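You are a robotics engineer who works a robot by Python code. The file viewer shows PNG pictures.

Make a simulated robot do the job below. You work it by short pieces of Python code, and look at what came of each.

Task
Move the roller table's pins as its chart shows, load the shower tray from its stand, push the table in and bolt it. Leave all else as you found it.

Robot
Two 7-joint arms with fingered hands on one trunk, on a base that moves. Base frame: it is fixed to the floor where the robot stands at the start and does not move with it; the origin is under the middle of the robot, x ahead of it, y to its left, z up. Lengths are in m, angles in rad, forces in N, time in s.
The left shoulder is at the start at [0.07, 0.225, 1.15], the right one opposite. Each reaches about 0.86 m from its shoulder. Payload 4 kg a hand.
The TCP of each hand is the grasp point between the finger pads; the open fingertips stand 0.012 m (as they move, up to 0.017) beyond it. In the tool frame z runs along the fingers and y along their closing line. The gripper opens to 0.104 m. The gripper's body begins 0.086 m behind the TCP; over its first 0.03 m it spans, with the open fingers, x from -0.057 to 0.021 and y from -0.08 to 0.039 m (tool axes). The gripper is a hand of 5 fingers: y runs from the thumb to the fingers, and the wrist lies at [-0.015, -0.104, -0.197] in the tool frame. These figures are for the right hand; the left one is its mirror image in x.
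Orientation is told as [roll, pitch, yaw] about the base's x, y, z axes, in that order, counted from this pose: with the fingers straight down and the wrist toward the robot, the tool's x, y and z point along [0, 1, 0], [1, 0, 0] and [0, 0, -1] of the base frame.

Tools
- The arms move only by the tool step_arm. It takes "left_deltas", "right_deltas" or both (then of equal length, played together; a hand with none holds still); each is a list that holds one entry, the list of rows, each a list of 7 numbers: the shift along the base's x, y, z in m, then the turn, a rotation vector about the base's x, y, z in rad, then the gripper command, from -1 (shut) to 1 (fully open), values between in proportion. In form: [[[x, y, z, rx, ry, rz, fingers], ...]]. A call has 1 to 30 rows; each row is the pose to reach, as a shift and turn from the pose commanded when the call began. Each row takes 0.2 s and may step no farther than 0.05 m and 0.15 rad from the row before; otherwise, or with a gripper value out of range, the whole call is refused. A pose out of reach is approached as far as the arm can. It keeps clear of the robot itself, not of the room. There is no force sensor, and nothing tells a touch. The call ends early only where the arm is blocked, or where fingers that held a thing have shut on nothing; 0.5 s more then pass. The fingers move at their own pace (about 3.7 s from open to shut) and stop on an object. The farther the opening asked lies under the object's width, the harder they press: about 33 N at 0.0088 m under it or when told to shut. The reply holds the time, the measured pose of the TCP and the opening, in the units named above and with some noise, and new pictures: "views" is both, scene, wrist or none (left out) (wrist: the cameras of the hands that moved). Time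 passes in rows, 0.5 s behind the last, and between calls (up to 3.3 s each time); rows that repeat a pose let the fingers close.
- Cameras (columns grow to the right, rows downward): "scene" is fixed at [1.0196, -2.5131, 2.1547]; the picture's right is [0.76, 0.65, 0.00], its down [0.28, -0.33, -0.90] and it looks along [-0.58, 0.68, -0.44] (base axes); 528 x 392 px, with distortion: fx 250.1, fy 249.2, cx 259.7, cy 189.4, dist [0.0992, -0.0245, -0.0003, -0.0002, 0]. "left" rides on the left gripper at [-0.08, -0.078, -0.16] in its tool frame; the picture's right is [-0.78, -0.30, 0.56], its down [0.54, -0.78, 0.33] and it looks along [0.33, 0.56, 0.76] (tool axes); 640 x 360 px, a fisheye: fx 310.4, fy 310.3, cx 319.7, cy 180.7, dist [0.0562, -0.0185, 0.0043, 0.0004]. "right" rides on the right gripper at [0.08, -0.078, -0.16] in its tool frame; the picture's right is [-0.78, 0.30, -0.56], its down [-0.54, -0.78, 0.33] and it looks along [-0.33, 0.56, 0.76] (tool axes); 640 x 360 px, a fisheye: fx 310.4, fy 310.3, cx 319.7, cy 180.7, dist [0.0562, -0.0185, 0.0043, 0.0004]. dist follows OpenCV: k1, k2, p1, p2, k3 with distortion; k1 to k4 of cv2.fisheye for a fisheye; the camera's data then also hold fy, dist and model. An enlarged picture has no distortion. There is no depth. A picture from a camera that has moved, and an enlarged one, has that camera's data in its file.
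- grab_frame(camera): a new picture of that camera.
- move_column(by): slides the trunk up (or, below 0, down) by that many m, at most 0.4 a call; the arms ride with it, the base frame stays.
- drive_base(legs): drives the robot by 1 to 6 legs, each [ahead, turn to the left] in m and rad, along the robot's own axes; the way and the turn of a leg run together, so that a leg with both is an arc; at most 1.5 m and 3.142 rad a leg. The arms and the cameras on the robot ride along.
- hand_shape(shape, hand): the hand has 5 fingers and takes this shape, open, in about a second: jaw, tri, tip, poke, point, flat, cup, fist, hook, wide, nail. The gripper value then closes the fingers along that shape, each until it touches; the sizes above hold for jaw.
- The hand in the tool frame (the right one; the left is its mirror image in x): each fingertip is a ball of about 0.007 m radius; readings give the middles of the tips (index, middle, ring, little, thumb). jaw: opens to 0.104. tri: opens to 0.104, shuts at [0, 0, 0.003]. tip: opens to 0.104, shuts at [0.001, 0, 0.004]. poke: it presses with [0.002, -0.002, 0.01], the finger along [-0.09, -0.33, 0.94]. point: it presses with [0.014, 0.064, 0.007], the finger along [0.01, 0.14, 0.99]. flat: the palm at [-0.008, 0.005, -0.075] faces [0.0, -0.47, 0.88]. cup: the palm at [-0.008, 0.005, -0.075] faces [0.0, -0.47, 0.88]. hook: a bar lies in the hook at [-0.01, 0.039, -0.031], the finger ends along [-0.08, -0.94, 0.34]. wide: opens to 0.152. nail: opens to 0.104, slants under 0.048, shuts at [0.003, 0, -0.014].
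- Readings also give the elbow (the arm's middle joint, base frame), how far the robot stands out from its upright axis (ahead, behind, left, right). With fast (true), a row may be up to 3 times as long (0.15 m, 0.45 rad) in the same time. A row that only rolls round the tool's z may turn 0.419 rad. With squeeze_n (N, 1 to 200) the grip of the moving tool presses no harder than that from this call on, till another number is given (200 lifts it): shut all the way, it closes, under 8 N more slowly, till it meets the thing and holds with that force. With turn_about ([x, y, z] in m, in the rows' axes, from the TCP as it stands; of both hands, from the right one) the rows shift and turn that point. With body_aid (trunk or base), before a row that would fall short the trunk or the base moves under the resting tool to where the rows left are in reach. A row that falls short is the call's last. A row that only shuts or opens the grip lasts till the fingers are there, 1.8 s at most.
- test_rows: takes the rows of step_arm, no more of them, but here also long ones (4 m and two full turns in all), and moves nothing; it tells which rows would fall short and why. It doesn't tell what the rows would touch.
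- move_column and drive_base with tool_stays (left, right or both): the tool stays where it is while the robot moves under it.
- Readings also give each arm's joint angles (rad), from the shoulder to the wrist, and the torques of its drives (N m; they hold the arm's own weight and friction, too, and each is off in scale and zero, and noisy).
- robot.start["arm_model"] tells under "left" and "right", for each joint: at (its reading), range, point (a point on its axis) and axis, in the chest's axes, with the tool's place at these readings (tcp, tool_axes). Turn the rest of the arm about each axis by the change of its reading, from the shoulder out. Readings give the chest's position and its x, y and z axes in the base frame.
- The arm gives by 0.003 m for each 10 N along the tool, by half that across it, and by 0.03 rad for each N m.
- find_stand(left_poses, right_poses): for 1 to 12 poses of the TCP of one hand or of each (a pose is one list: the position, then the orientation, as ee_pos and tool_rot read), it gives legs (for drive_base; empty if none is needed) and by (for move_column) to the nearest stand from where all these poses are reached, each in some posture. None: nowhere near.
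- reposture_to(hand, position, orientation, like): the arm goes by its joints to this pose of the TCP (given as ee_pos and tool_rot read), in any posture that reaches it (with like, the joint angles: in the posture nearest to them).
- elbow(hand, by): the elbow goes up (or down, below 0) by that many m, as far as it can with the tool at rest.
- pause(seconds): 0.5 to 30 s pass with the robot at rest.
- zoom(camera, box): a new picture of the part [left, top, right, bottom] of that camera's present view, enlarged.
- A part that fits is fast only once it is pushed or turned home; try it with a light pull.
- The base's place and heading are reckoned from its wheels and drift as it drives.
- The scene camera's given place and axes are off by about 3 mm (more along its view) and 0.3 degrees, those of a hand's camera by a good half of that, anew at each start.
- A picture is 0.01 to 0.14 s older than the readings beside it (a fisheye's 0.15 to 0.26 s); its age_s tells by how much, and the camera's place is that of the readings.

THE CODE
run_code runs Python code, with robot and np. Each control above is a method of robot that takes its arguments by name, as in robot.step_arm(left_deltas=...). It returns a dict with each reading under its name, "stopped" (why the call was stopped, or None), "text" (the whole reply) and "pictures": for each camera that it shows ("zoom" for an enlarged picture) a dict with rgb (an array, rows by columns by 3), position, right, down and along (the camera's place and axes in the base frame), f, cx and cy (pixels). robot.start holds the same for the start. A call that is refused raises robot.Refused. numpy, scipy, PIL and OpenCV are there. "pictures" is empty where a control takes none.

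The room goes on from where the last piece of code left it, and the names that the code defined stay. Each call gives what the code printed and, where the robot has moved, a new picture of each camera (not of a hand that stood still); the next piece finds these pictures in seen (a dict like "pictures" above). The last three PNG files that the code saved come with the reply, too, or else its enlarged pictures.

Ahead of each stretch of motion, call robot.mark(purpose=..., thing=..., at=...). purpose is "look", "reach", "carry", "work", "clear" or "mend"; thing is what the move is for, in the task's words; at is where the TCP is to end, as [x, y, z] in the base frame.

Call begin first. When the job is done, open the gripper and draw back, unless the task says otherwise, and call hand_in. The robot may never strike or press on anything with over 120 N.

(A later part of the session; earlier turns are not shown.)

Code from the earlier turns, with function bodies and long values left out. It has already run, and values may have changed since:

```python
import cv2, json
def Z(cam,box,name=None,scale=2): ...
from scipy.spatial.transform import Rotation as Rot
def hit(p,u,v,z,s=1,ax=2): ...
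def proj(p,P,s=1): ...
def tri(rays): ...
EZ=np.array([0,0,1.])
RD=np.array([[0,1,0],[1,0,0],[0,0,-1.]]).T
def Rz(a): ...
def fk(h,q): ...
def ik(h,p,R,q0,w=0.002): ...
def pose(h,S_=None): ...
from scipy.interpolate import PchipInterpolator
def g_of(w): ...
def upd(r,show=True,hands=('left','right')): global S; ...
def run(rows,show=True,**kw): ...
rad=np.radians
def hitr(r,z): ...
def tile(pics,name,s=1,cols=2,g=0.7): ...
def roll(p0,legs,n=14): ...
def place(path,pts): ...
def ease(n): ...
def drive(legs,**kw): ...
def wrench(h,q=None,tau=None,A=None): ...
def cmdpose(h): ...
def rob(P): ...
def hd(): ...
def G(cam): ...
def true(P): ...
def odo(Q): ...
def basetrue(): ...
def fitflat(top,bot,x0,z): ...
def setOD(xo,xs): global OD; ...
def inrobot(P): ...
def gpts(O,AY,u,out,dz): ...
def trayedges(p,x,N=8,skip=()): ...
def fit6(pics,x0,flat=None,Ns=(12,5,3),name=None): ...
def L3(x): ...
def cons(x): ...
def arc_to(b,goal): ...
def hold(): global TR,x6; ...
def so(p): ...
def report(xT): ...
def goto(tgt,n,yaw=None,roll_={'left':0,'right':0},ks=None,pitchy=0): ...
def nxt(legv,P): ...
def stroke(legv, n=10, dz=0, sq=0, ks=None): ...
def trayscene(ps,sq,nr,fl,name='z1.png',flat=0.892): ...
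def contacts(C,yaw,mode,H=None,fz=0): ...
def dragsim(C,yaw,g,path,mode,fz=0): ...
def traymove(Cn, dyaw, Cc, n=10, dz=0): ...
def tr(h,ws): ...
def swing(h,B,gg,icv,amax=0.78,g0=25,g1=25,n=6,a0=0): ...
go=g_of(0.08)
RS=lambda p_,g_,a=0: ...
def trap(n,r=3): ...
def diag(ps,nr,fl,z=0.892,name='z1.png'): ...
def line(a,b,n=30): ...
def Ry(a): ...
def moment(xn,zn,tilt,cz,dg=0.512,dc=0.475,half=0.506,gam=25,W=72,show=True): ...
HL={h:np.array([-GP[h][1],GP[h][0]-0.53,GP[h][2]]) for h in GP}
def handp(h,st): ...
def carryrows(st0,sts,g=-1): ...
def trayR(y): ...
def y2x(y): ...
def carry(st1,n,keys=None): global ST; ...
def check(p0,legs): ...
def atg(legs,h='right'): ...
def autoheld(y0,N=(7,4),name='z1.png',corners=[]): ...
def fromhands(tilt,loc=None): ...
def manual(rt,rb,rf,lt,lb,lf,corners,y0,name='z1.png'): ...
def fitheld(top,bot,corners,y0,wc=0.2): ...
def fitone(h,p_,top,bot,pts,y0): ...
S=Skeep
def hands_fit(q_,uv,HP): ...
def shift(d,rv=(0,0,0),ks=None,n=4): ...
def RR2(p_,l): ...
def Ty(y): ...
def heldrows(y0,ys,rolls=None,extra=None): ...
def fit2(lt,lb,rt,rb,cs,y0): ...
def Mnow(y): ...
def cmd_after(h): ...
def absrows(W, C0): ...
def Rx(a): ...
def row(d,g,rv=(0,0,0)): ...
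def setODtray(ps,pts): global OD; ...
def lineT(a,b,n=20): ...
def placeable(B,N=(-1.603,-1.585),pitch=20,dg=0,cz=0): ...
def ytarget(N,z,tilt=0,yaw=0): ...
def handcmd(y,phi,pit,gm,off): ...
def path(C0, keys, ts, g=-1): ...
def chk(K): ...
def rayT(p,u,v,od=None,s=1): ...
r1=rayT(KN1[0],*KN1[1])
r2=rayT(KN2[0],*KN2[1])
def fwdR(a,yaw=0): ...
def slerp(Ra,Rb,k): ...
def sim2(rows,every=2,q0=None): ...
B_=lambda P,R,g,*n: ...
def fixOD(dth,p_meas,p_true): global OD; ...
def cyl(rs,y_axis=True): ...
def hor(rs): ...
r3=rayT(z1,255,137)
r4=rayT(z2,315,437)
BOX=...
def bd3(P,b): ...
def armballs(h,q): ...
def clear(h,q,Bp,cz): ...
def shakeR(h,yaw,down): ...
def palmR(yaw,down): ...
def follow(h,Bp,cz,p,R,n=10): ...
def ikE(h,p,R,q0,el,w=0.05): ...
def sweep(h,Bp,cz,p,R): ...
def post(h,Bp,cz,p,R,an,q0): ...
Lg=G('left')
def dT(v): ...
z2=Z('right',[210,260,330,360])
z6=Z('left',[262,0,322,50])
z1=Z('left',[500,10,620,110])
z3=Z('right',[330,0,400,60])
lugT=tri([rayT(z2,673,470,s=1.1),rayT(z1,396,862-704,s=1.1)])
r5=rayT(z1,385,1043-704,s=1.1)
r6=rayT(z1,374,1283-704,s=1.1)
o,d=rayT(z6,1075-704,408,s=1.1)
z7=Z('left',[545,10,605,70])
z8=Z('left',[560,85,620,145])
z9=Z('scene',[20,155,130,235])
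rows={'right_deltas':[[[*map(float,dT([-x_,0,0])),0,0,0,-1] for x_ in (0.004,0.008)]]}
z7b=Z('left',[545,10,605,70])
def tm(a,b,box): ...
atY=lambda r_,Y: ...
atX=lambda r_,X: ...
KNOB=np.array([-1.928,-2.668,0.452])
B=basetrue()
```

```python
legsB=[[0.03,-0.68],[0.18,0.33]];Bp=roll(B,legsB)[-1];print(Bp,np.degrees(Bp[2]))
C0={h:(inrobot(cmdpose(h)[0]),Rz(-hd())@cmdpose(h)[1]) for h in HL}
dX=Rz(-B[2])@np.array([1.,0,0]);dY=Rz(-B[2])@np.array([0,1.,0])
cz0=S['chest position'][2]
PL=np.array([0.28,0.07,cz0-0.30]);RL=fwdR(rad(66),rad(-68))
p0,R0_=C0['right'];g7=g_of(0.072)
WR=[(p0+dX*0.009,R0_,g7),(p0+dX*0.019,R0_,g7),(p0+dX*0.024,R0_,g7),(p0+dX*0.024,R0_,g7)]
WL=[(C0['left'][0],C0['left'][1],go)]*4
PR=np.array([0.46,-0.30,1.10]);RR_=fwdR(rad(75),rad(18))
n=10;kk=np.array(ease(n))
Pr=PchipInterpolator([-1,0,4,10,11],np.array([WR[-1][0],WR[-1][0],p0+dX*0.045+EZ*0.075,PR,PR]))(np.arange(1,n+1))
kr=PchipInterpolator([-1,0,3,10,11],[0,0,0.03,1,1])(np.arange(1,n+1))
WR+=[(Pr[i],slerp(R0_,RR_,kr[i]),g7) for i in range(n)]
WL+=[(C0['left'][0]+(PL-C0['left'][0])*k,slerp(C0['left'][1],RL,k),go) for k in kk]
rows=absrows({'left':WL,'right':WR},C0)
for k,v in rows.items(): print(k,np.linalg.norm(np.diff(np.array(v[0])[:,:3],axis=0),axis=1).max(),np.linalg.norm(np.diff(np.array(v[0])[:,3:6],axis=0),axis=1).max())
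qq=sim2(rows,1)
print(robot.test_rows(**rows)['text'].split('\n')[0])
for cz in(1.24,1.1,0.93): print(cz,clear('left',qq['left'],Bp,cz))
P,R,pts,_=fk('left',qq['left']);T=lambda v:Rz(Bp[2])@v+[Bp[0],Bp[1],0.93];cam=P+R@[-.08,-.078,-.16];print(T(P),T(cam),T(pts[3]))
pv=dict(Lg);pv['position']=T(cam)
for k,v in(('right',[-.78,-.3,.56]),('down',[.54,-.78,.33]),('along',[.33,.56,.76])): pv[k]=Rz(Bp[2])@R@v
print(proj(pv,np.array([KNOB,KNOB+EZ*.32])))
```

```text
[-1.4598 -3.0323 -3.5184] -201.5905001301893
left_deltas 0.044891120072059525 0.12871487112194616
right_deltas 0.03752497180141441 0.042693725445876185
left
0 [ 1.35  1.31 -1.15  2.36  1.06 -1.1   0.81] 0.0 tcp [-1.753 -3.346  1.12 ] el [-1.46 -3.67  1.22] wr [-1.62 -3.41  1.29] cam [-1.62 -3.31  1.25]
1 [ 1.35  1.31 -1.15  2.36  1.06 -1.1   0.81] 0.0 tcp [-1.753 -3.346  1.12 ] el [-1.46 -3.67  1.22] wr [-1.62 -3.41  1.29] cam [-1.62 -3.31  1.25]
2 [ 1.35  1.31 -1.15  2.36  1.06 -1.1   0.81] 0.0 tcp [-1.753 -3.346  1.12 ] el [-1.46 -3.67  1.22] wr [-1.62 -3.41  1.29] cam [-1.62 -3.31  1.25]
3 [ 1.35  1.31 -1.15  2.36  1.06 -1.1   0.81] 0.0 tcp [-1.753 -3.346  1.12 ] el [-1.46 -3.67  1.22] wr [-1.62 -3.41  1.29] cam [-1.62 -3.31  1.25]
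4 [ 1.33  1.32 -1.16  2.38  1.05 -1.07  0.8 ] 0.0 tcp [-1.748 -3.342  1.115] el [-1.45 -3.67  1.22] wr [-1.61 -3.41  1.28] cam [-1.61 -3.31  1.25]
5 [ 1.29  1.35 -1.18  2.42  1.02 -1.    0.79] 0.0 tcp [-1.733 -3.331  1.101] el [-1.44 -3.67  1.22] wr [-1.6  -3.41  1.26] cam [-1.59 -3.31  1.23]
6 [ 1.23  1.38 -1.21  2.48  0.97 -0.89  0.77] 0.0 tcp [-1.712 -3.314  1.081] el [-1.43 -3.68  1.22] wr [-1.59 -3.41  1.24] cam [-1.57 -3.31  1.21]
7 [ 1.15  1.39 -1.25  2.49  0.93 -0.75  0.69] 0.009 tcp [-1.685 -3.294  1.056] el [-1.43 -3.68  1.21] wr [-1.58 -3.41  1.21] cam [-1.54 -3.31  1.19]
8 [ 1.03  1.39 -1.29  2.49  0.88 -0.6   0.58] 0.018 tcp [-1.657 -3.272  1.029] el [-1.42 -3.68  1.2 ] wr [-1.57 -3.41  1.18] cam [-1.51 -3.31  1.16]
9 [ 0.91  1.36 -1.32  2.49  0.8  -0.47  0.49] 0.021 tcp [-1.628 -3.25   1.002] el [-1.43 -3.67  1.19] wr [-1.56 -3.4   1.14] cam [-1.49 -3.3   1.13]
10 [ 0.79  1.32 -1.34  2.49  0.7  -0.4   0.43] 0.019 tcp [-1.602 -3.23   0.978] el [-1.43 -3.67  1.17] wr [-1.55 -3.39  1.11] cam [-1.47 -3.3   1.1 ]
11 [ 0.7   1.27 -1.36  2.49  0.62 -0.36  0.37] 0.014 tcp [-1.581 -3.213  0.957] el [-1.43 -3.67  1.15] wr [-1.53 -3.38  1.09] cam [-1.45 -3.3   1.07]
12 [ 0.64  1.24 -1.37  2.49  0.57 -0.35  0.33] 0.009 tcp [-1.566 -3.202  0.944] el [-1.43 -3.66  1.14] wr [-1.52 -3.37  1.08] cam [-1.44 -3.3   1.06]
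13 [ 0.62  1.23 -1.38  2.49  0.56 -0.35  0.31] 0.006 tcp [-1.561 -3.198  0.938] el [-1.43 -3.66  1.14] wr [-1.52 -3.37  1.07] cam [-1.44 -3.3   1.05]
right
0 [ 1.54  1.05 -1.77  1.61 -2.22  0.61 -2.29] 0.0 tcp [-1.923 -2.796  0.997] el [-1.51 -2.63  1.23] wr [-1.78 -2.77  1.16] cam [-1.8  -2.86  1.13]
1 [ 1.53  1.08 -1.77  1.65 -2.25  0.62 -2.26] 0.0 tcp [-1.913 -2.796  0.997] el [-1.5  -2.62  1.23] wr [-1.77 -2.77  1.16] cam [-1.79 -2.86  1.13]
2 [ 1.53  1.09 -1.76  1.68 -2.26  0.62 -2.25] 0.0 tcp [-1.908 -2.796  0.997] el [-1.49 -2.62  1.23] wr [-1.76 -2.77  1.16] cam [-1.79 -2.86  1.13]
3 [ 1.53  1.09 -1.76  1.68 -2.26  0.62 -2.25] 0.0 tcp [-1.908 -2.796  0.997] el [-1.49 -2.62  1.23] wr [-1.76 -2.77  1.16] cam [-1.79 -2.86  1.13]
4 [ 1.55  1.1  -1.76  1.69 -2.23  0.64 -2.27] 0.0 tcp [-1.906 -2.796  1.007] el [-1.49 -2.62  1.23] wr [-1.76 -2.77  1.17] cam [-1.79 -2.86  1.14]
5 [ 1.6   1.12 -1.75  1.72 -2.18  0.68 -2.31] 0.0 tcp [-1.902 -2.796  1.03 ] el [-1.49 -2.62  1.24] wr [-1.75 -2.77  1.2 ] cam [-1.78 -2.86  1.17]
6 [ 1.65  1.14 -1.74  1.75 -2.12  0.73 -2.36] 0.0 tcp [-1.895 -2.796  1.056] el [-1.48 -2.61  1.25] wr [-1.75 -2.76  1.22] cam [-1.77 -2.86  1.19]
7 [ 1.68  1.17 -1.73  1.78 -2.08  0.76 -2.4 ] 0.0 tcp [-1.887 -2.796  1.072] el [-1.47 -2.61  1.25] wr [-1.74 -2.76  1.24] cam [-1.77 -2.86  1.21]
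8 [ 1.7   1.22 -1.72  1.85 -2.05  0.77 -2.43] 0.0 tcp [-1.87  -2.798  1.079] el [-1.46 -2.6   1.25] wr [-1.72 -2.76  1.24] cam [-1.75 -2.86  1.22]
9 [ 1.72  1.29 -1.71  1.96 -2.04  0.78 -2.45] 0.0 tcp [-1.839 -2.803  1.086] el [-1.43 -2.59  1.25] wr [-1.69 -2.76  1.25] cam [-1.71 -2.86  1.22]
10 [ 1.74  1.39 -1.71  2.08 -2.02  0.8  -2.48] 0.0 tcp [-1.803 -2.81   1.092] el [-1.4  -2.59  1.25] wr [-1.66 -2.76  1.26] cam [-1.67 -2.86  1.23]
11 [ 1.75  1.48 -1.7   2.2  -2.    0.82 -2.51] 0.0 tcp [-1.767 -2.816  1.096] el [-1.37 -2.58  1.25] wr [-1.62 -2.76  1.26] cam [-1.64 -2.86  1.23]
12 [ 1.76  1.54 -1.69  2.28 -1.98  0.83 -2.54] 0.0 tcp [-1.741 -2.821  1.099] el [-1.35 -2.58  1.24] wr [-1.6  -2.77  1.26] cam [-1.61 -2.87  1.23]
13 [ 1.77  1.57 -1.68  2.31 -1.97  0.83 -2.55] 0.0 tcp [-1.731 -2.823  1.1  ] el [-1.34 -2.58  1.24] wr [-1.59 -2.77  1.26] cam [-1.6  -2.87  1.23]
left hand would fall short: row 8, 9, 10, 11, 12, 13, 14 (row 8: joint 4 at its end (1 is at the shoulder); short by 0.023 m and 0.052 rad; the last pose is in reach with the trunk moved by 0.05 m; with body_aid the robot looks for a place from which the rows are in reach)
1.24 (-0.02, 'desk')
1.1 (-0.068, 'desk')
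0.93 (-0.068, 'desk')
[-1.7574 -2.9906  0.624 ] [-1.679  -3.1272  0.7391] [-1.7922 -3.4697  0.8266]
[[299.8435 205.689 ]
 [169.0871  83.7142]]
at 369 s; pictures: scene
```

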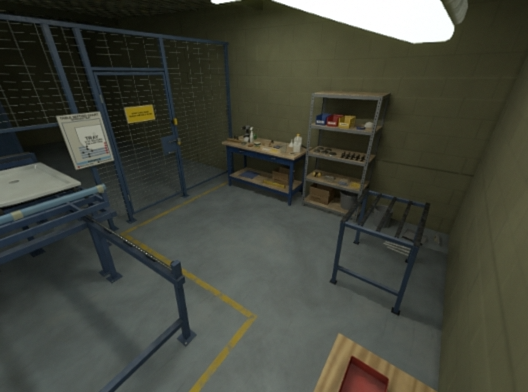

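```python
PL=np.array([0.32,0.04,cz0-0.32]);RL=fwdR(rad(70),rad(-62))
n=11;kk=np.array(ease(n));WR=WR[:4];WL=WL[:4]
PR=np.array([0.46,-0.29,1.09])
Pr=PchipInterpolator([-1,0,4,n,n+1],np.array([WR[-1][0],WR[-1][0],p0+dX*0.045+EZ*0.075,PR,PR]))(np.arange(1,n+1))
kr=PchipInterpolator([-1,0,3,n,n+1],[0,0,0.03,1,1])(np.arange(1,n+1))
WR+=[(Pr[i],slerp(R0_,RR_,kr[i]),g7) for i in range(n)]
WL+=[(C0['left'][0]+(PL-C0['left'][0])*np.array([k*k,k,k]),slerp(C0['left'][1],RL,k),go) for k in kk]
rows=absrows({'left':WL,'right':WR},C0)
for k,v in rows.items(): print(k,np.linalg.norm(np.diff(np.array(v[0])[:,:3],axis=0),axis=1).max())
t=robot.test_rows(**rows)['text'].split('\n')[0];print(t)
print('right tcp along drive',place(roll(B,legsB,3),np.array([PR[:2]]))[:,0].round(2).tolist())
print('left tcp along drive',place(roll(B,legsB,3),np.array([PL[:2]]))[:,0].round(2).tolist())
```

```text
left_deltas 0.0435417166180655
right_deltas 0.032364527554949014
every row is in reach
right tcp along drive [[-1.73, -2.83], [-1.66, -2.74], [-1.57, -2.66], [-1.47, -2.61], [-1.57, -2.59], [-1.68, -2.59], [-1.78, -2.59]]
left tcp along drive [[-1.6, -3.17], [-1.61, -3.09], [-1.6, -3.02], [-1.58, -2.95], [-1.64, -2.94], [-1.71, -2.94], [-1.77, -2.95]]
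at 369 s; pictures: scene
```

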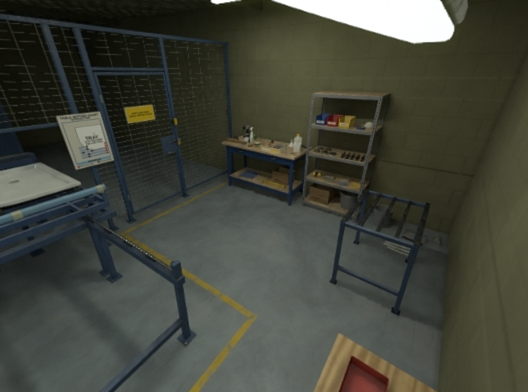

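```python
robot.mark(purpose='clear',thing="roller table's handle",at=[float(v) for v in rob(PR)])
r=run(rows)
if r['stopped'] is None:
    robot.mark(purpose='reach',thing="table's bolt",at=[float(v) for v in odo(KNOB)])
    r=robot.elbow(hand='left',by=-0.19);upd(r)
print(inrobot(S['left_elbow']),S['stands out'])
q=np.array(S['left_joint angles'])
for cz in(1.24,1.1,0.93): print(cz,clear('left',q,Bp,cz))
Lg=G('left');Rg=G('right');tile([Lg,Rg],'b.png',2,1,0.55)
```

```text
t 372.2 stopped None base [-0.9888, -3.1202, -3.09] chest z 1.2385
  left [-1.3061, -3.1765, 0.9193] [-0.006, -0.351, 2.103] w 0.0784 q [0.759, 1.03, -1.477, 2.442, 0.342, -0.583, 0.613] tau [8.18, 5.09, 4.46, 4.27, -0.38, 0.97, -0.07] el [-1.159, -3.6272, 1.1028]
  right [-1.4623, -2.855, 1.0889] [-0.016, -0.289, -2.768] w 0.0741 q [1.667, 1.588, -1.621, 2.375, -2.084, 0.805, -2.463] tau [4.11, -1.76, 4.27, -0.57, -0.56, -1.01, -0.26] el [-1.1007, -2.5726, 1.2381]
  NOTE ["left joints allow a turn about the tool's z of: [0.524, -0.349]", "right joints allow a turn about the tool's z of: [5.76, -0.175]"]
t 374.8 stopped None base [-0.9888, -3.1202, -3.09] chest z 1.2382
  left [-1.3072, -3.1772, 0.9188] [-0.006, -0.35, 2.103] w 0.0784 q [-0.269, 0.188, -0.215, 2.442, 0.784, -1.346, -0.635] tau [3.4, 0.62, 0.21, 6.03, 0.43, 0.87, -0.01] el [-0.976, -3.4022, 0.919]
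  right [-1.4622, -2.855, 1.0891] [-0.016, -0.289, -2.768] w 0.0741 q [1.667, 1.587, -1.621, 2.374, -2.082, 0.806, -2.463] tau [3.9, -0.66, 3.56, -0.42, -0.68, -1.08, -0.24] el [-1.0996, -2.5712, 1.2387]
[0.0018 0.2823 0.919 ] [0.525, 0.27, 0.344, 0.623]
1.24 (0.06, 'handle')
1.1 (0.06, 'handle')
0.93 (0.091, 'table')
at 375 s; pictures: scene, right, left, b.png
```

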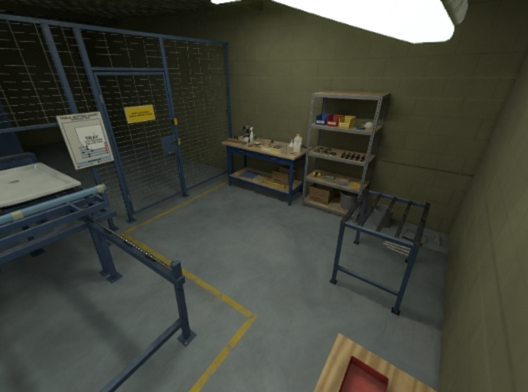

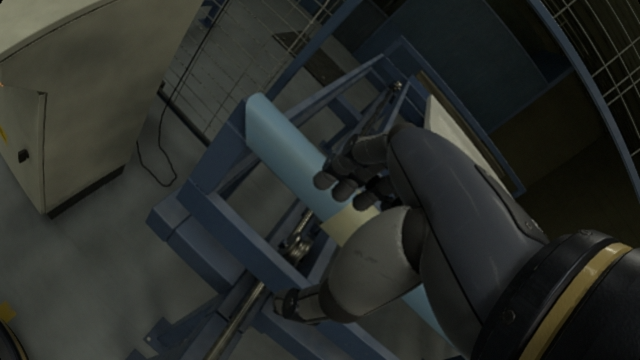

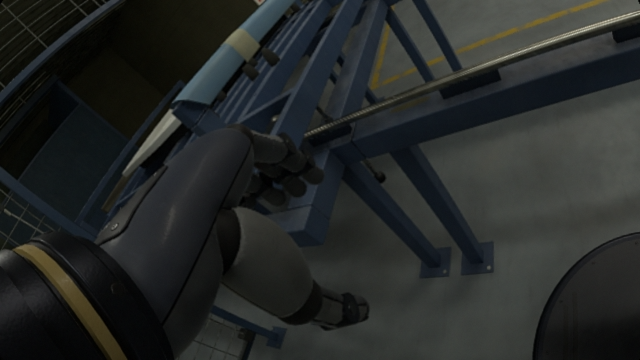

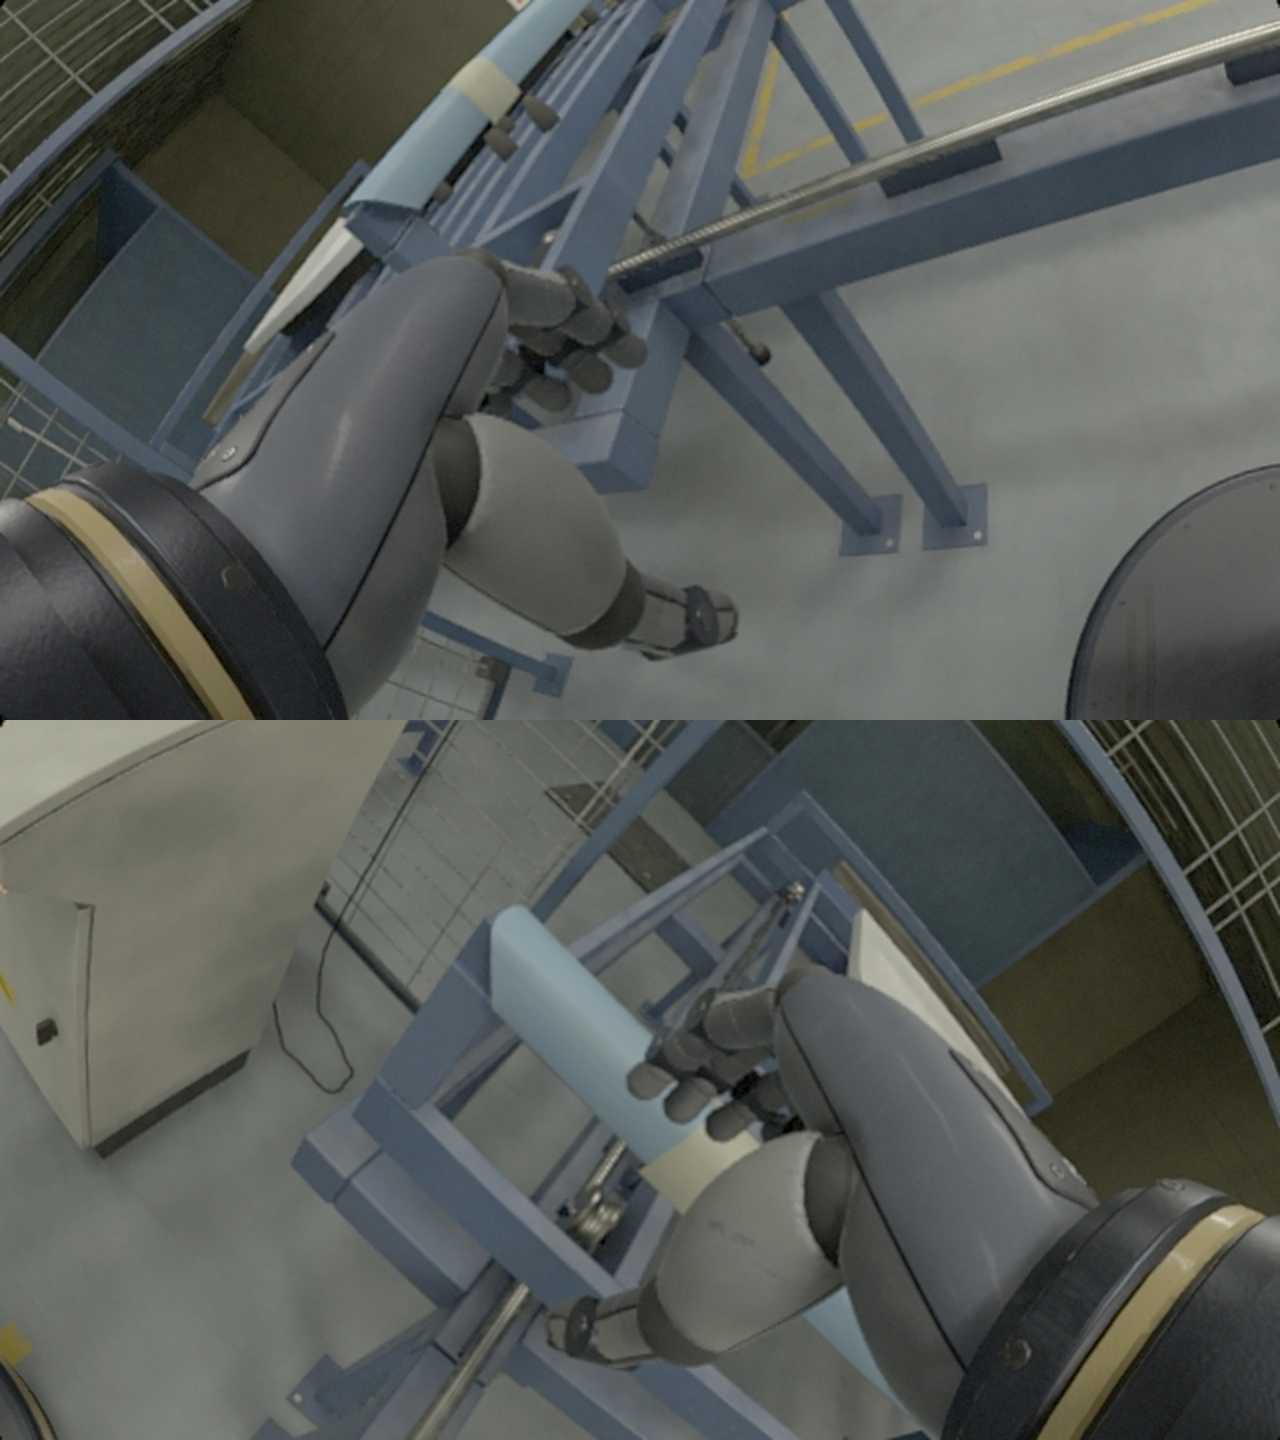

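```python
za=Z('left',[295,90,395,190]);tile([za],'c.png',1.6,1,0.5)
print('front beam edge',[hitr(rayT(Rg,u,v-720,s=2),0.841).round(3) for u,v in[(432,1103),(620,1283)]])
print('base rim',[inrobot(hit(Lg,u,v,0.3,2)).round(3) for u,v in[(1067,700),(1115,555),(1270,465)]])
r7=rayT(Lg,761,354,s=2);print(tri([r1,r2,r6,r7]))
r=drive(legsB);print(basetrue(),np.degrees(basetrue()[2]))
Lg=G('left');Rg=G('right');tile([Lg,Rg],'b.png',2,1,0.55)
```

```text
front beam edge [array([-1.915, -2.926,  0.841]), array([-1.914, -2.716,  0.841])]
base rim [array([ 0.257, -0.001,  0.3  ]), array([ 0.204, -0.163,  0.3  ]), array([ 0.006, -0.243,  0.3  ])]
(array([-1.9241, -2.6727,  0.4531]), [0.0033, 0.0041, 0.0023, 0.0001])
t 378.7 stopped None base [-1.1798, -3.0264, 2.838] chest z 1.2376
  left [-1.4943, -2.968, 0.919] [-0.009, -0.352, 1.744] w 0.0784 q [-0.265, 0.192, -0.218, 2.443, 0.782, -1.344, -0.63] tau [2.92, 0.13, 0.54, 5.92, 0.43, 0.91, -0.07] el [-1.2652, -3.2948, 0.9181]
  right [-1.5272, -2.6123, 1.0894] [-0.016, -0.288, -3.124] w 0.0739 q [1.663, 1.588, -1.618, 2.377, -2.084, 0.806, -2.461] tau [3.61, -0.77, 3.54, -0.53, -0.72, -1.06, -0.24] el [-1.0884, -2.4709, 1.2383]
 room pose [-1.4264 -2.9183  2.7551]
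[-1.462  -3.0268  2.7596] 158.11240365294154
at 379 s; pictures: scene, right, left, c.png, b.png
```

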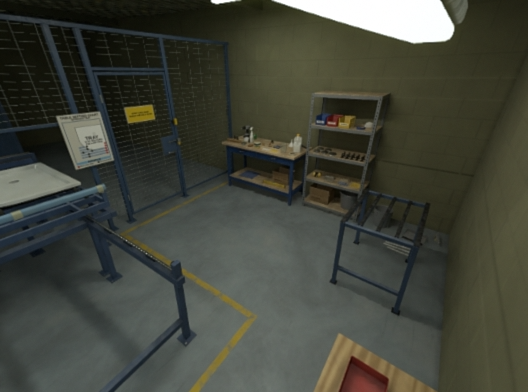

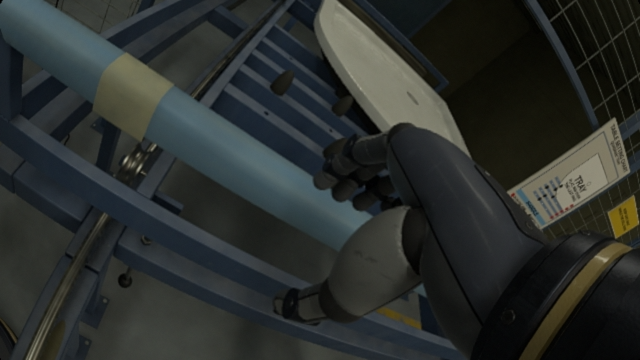

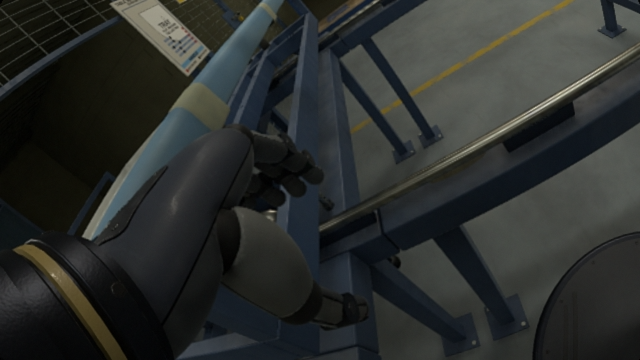

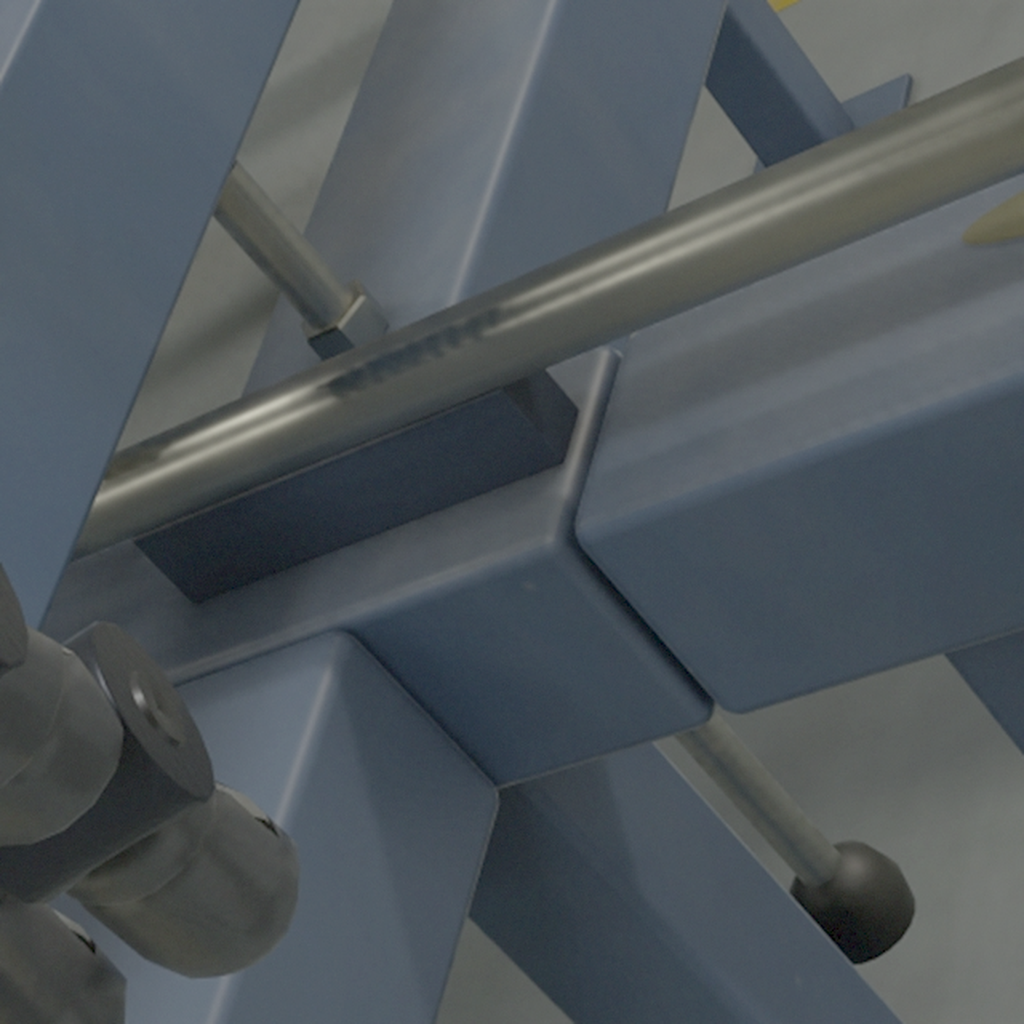

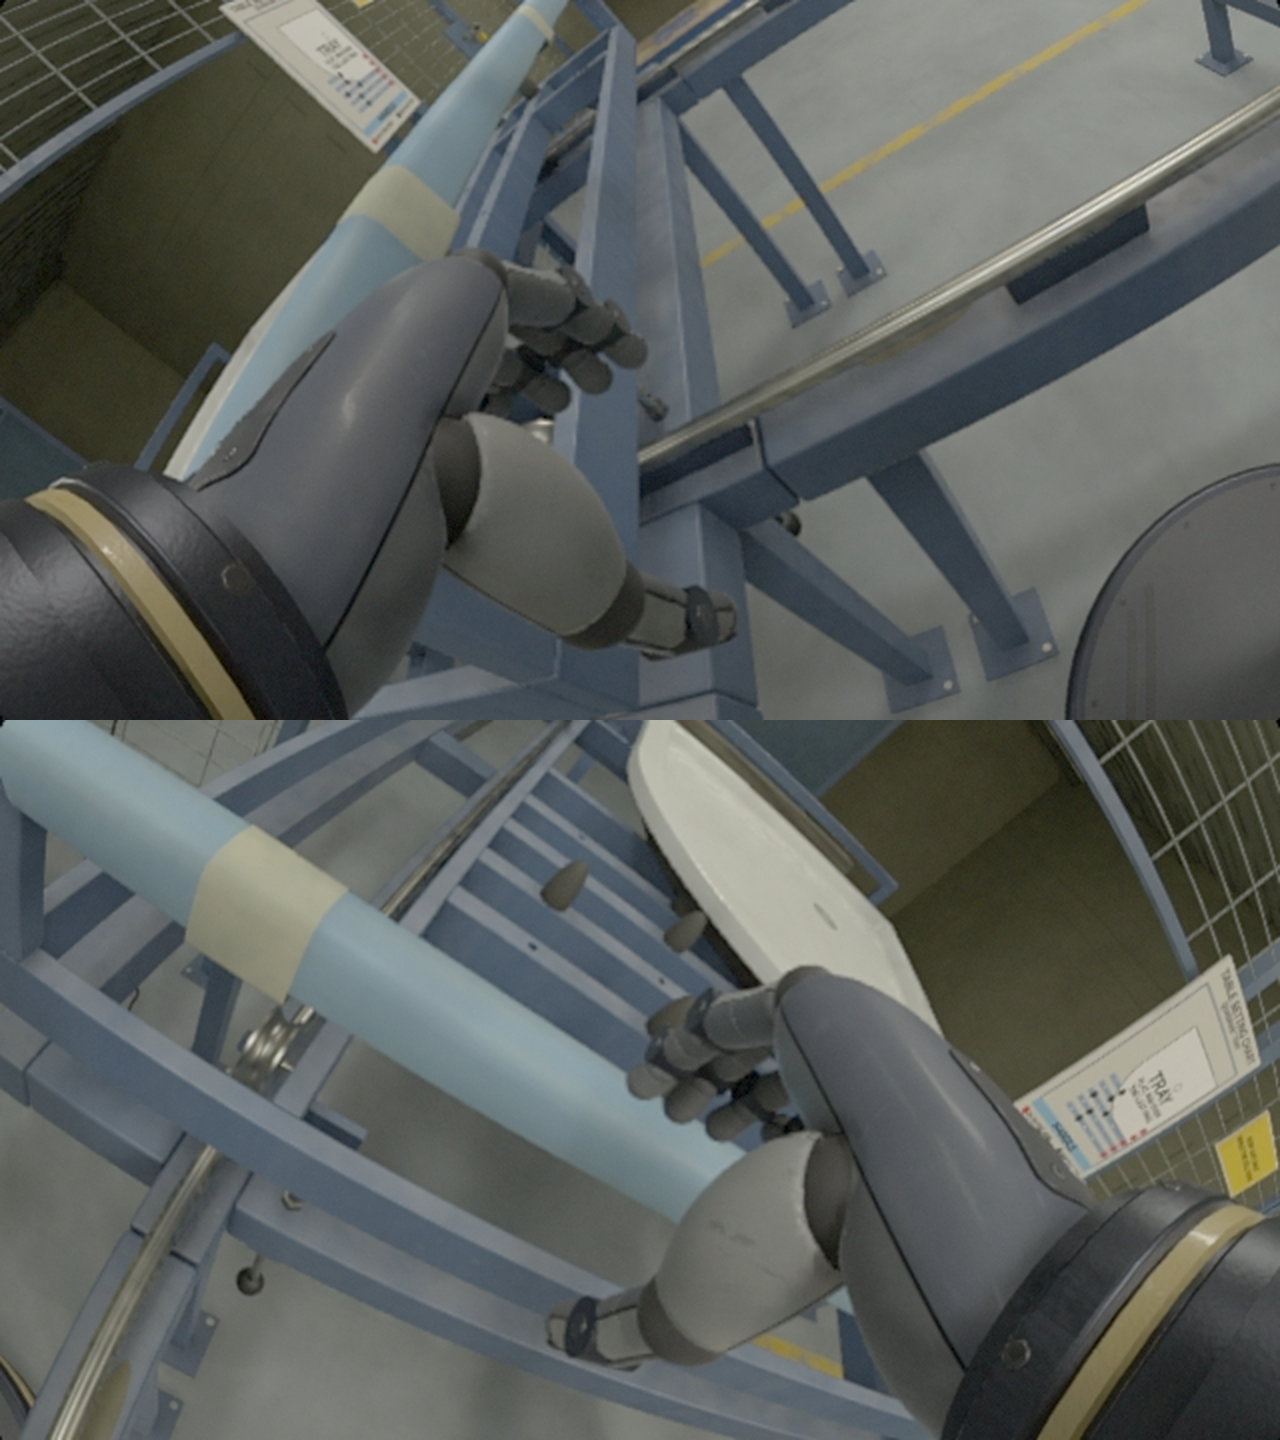

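```python
zr=Z('right',[95,195,195,295]);zl=Z('left',[310,185,410,285]);tile([zr,zl],'a.png',1.1,2,0.5)
print('knob',tri([rayT(Rg,250,1281-720,s=2),rayT(Lg,785,523,s=2)]))
print('nut',tri([rayT(Rg,293,1197-720,s=2),rayT(Lg,652,405,s=2)]))
print('legA',np.array([hitr(rayT(Lg,u,v,s=2),0.005) for u,v in[(987,682),(1059,657),(1035,588)]]))
print('far legs',hitr(rayT(Lg,808,304,s=2),0.005),hitr(rayT(Lg,861,274,s=2),0.005),hitr(rayT(Lg,1223,60,s=2),0.005))
print('lug',hitr(rayT(Rg,360,1140-720,s=2),0.815),'beam',hitr(rayT(Rg,305,1121-720,s=2),0.841),hitr(rayT(Rg,640,1295-720,s=2),0.841))
KNOB=tri([rayT(Rg,250,1281-720,s=2),rayT(Lg,785,523,s=2)])[0]
Bp=basetrue();cz1=0.935;cz0=S['chest position'][2]
RK=shakeR('right',rad(-140),rad(18))
q0=np.array(S['right_joint angles'])
def tips(h,q,Bp,cz):
    P,R,_,_=fk(h,q);T=np.r_[np.array(S[h+'_fingertips']),[[0.01,.065,-.02],[-.05,.065,-.03],[0,-.06,-.05]]];return (P+T@R.T)@Rz(Bp[2]).T+[Bp[0],Bp[1],cz]
for back in(0.16,):
    PRE=KNOB-back*RK[:,2]
    for an in(50,75):
        q1,e=post('right',Bp,cz1,PRE,RK,an,[1,.6,-1.9,1.3,-1.,-.8,-2.3]);print('pre',PRE,q1.round(2),e,clear('right',q1,Bp,cz1))
        for k in np.linspace(0,1,7):
            q=q0+(q1-q0)*k;T=tips('right',q,Bp,cz0);print('   ',round(k,2),T[1].round(3),round(min(bd3(T,b).min() for b in BOX.values()),3),clear('right',q,Bp,cz0))
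        q=q1
        for p in [KNOB-0.1*RK[:,2],KNOB-0.05*RK[:,2],KNOB,KNOB+0.04*EZ,KNOB+0.08*EZ]:
            q,e=ik('right',Rz(-Bp[2])@(p-[Bp[0],Bp[1],cz1]),Rz(-Bp[2])@RK,q);T=tips('right',q,Bp,cz1);print('  ->',q.round(2),round(e,3),clear('right',q,Bp,cz1),round(min(bd3(T,b).min() for b in BOX.values()),3))
```

```text
knob (array([-1.9159, -2.6695,  0.4669]), [0.0006, 0.0006])
nut (array([-1.9154, -2.6696,  0.7196]), [0.0004, 0.0004])
legA [[-1.8128 -2.8008  0.005 ]
 [-1.6946 -2.8072  0.005 ]
 [-1.6913 -2.6849  0.005 ]]
far legs [-1.9056 -1.7529  0.005 ] [-1.7429 -1.7559  0.005 ] [-0.5469 -1.7678  0.005 ]
lug [-1.9355 -2.6454  0.815 ] beam [-1.9093 -2.6879  0.841 ] [-1.9037 -2.3911  0.841 ]
pre [-1.7993 -2.5717  0.5163] [ 0.78  1.16 -1.87  1.59 -1.61 -0.78 -2.05] 1.92105174614306e-06 (0.115, 'rod')
    0.0 [-1.824 -2.573  1.098] 0.078 (0.159, 'handle')
    0.17 [-1.851 -2.592  1.052] 0.029 (0.106, 'handle')
    0.33 [-1.871 -2.601  1.007] 0.002 (0.066, 'handle')
    0.5 [-1.881 -2.598  0.96 ] -0.016 (0.054, 'handle')
    0.67 [-1.879 -2.584  0.909] -0.011 (0.063, 'handle')
    0.83 [-1.862 -2.563  0.857] 0.01 (0.087, 'handle')
    1.0 [-1.827 -2.538  0.807] 0.049 (0.126, 'handle')
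  -> [ 0.77  1.02 -1.83  1.54 -1.48 -0.75 -2.18] 0.0 (0.091, 'rail') 0.083
  -> [ 0.76  0.89 -1.81  1.46 -1.4  -0.74 -2.26] 0.0 (0.06, 'rail') 0.06
  -> [ 0.75  0.76 -1.79  1.37 -1.33 -0.72 -2.32] 0.0 (0.03, 'rail') 0.015
  -> [ 0.81  0.85 -1.77  1.53 -1.22 -0.7  -2.45] 0.0 (0.03, 'rail') 0.015
  -> [ 0.87  0.92 -1.77  1.67 -1.11 -0.67 -2.56] 0.0 (0.03, 'rail') 0.015
pre [-1.7993 -2.5717  0.5163] [ 0.07  1.11 -0.91  1.59 -2.01 -0.47 -1.93] 6.194135046919719e-06 (0.089, 'rod')
    0.0 [-1.824 -2.573  1.098] 0.078 (0.159, 'handle')
    0.17 [-1.858 -2.58   1.065] 0.032 (0.11, 'handle')
    0.33 [-1.885 -2.587  1.026] -0.008 (0.063, 'handle')
    0.5 [-1.9   -2.588  0.981] -0.023 (0.037, 'handle')
    0.67 [-1.9   -2.58   0.929] -0.022 (0.043, 'handle')
    0.83 [-1.878 -2.563  0.87 ] -0.006 (0.071, 'handle')
    1.0 [-1.827 -2.538  0.807] 0.049 (0.126, 'handle')
  -> [ 0.11  0.94 -0.88  1.54 -1.97 -0.37 -2.07] 0.0 (0.064, 'rod') 0.083
  -> [ 0.15  0.79 -0.85  1.46 -1.95 -0.3  -2.17] 0.0 (0.04, 'rod') 0.06
  -> [ 0.2   0.64 -0.84  1.37 -1.96 -0.26 -2.25] 0.0 (0.018, 'rod') 0.015
  -> [ 0.04  0.57 -0.52  1.53 -2.01 -0.03 -2.36] 0.0 (-0.001, 'rod') 0.015
  -> [-0.04  0.47 -0.3   1.67 -2.19  0.19 -2.3 ] 0.0 (-0.026, 'rail') 0.015
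at 379 s; pictures: a.png
```

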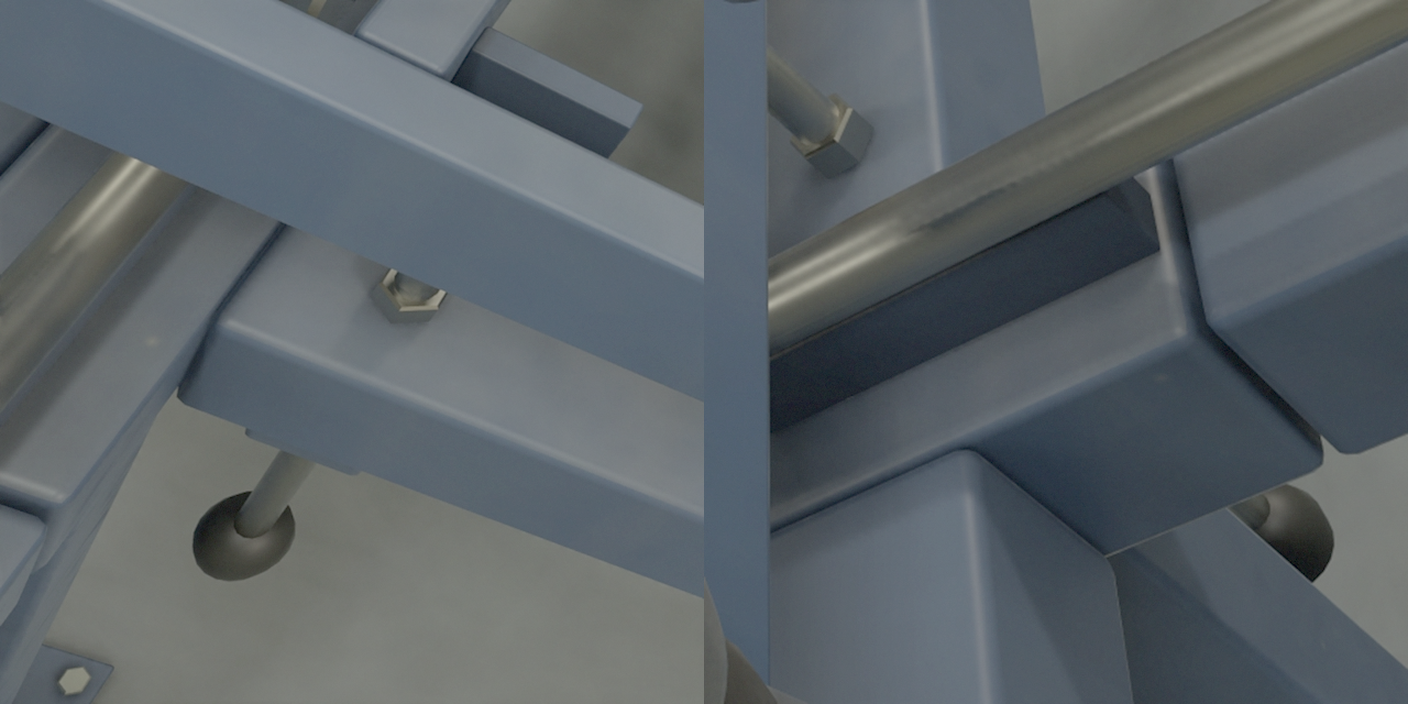

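```python
for PRE in([-1.70,-2.54,0.58],[-1.66,-2.54,0.60],[-1.66,-2.50,0.66],[-1.62,-2.52,0.60]):
    PRE=np.array(PRE)
    q1,e=post('right',Bp,cz1,KNOB,RK,55,[1,.6,-1.9,1.3,-1.,-.8,-2.3])
    for k in np.linspace(0,1,8): q1,e=ik('right',Rz(-Bp[2])@(KNOB+(PRE-KNOB)*k-[Bp[0],Bp[1],cz1]),Rz(-Bp[2])@RK,q1)
    print('pre',PRE,q1.round(2),round(e,4),clear('right',q1,Bp,cz1))
    o=[]
    for k in np.linspace(0,1,9):
        q=q0+(q1-q0)*k;T=tips('right',q,Bp,cz0);o.append(round(float(min(bd3(T,b).min() for b in BOX.values())),3))
    print('   ',o)
ray_=lambda u,v:rayT(zr,u,v,s=1.1)
o,d=ray_(244,536);D=np.linalg.norm(KNOB-o);print('ball dia',np.linalg.norm(ray_(200,510)[1]-ray_(288,560)[1])*D,np.linalg.norm(ray_(193,545)[1]-ray_(296,528)[1])*D,'rod',np.linalg.norm(ray_(262,478)[1]-ray_(295,497)[1])*D)
print('block edge',[atX(ray_(u,v),-1.89) for u,v in[(246,433),(355,474)]],'cross bottom',[atX(ray_(u,v),-1.888) for u,v in[(400,484)]],'top',atX(ray_(400,388),-1.888))
print('rod top now',atY(rayT(za,226,185,s=1.6),-2.67))
```

```text
pre [-1.7  -2.54  0.58] [ 1.19  1.49 -2.36  1.8  -1.79 -0.86 -1.92] 0.0 (0.139, 'rod')
    [0.078, 0.049, 0.034, 0.025, 0.033, 0.049, 0.074, 0.107, 0.146]
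pre [-1.66 -2.54  0.6 ] [ 1.16  1.64 -2.32  1.87 -1.93 -0.84 -1.85] 0.0 (0.143, 'rod')
    [0.078, 0.053, 0.042, 0.038, 0.052, 0.074, 0.104, 0.143, 0.186]
pre [-1.66 -2.5   0.66] [ 1.16  1.82 -2.09  1.9  -2.2  -0.67 -1.53] 0.0 (0.146, 'rod')
    [0.078, 0.06, 0.05, 0.051, 0.059, 0.081, 0.111, 0.146, 0.186]
pre [-1.62 -2.52  0.6 ] [ 1.11  1.7  -2.32  1.8  -2.05 -0.92 -1.74] 0.0 (0.144, 'rod')
    [0.078, 0.052, 0.042, 0.043, 0.062, 0.091, 0.129, 0.175, 0.226]
ball dia 0.03940687718562016 0.03451896765820294 rod 0.015088748350726737
block edge [array([-1.89 , -2.687,  0.632]), array([-1.89 , -2.651,  0.63 ])] cross bottom [array([-1.888, -2.637,  0.64 ])] top [-1.888 -2.656  0.709]
rod top now [-1.929 -2.67   0.752]
at 379 s; pictures: none, as the robot has not moved
```

```python
PRE=np.array([-1.66,-2.52,0.62])
q1,e=post('right',Bp,cz1,KNOB,RK,55,[1,.6,-1.9,1.3,-1.,-.8,-2.3])
for k in np.linspace(0,1,8): q1,e=ik('right',Rz(-Bp[2])@(KNOB+(PRE-KNOB)*k-[Bp[0],Bp[1],cz1]),Rz(-Bp[2])@RK,q1)
RB=lambda Rt:Rz(hd()-basetrue()[2])@Rt
eul=lambda R:[float(v) for v in Rot.from_matrix(R@RD.T).as_euler('xyz')]
print(eul(pose('right')[1]),S['right_tool_rot'],q1)
assert np.allclose(eul(pose('right')[1]),S['right_tool_rot'],atol=0.01)
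qL=np.array(S['left_joint angles']);print([(clear('left',qL,Bp,cz),round(min(bd3(tips('left',qL,Bp,cz),b).min() for b in BOX.values()),3)) for cz in np.linspace(cz0,cz1,5)])
robot.mark(purpose='reach',thing="table's bolt",at=[float(v) for v in odo(KNOB)])
r=robot.reposture_to(hand='right',position=[float(v) for v in odo(PRE+EZ*(cz0-cz1))],orientation=eul(RB(RK)),like=[float(v) for v in q1]);upd(r)
q=np.array(S['right_joint angles']);cl=clear('right',q,Bp,cz1);print(cl)
if r['stopped'] is None and cl[0]>0.05:
    r=robot.move_column(by=float(cz1-S['chest position'][2]));upd(r)
print(true(pose('right')[0]),true(S['right_elbow']))
Lg=G('left');Rg=G('right');tile([Lg,Rg],'b.png',2,1,0.55)
```

```text
[-0.016000000000000014, -0.28800000000000003, -3.1239999999999997] [-0.016, -0.288, -3.124] [ 1.1811  1.7086 -2.2496  1.8636 -2.0398 -0.7707 -1.7244]
[((0.055, 'handle'), np.float64(0.054)), ((0.055, 'handle'), np.float64(0.054)), ((0.055, 'handle'), np.float64(0.061)), ((0.061, 'table'), np.float64(0.08)), ((0.083, 'table'), np.float64(0.099))]
t 381.8 stopped None base [-1.1797, -3.0264, 2.838] chest z 1.2377
  left [-1.4962, -2.9681, 0.9189] [-0.009, -0.35, 1.744] w 0.0784 q [-0.265, 0.192, -0.218, 2.443, 0.782, -1.344, -0.63] tau [2.97, 0.05, 0.45, 5.71, 0.49, 0.88, -0.06] el [-1.2646, -3.2955, 0.9164]
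  right [-1.417, -2.5363, 0.923] [1.257, -0.002, 2.347] w 0.0739 q [1.066, 1.688, -2.14, 1.859, -2.012, -0.778, -1.737] tau [1.82, 8.45, 2.36, 0.55, -0.12, -1.37, -0.28] el [-1.0498, -2.4845, 1.2393]
(0.144, 'rod')
t 386.0 stopped None base [-1.1797, -3.0264, 2.838] chest z 0.9337
  left [-1.4962, -2.9677, 0.6189] [-0.009, -0.352, 1.744] w 0.0784 q [-0.262, 0.19, -0.22, 2.445, 0.778, -1.347, -0.627] tau [2.55, -0.01, 0.54, 5.44, 0.49, 0.97, -0.1] el [-1.2655, -3.2924, 0.617]
  right [-1.4174, -2.5364, 0.6209] [1.257, -0.002, 2.347] w 0.0739 q [1.162, 1.7, -2.22, 1.862, -2.03, -0.763, -1.726] tau [1.13, 6.97, 2.0, 0.56, -0.14, -1.63, -0.34] el [-1.0497, -2.4866, 0.9356]
[-1.6605 -2.5197  0.6209] [-1.29   -2.4989  0.9356]
at 386 s; pictures: scene, right, left, b.png
```

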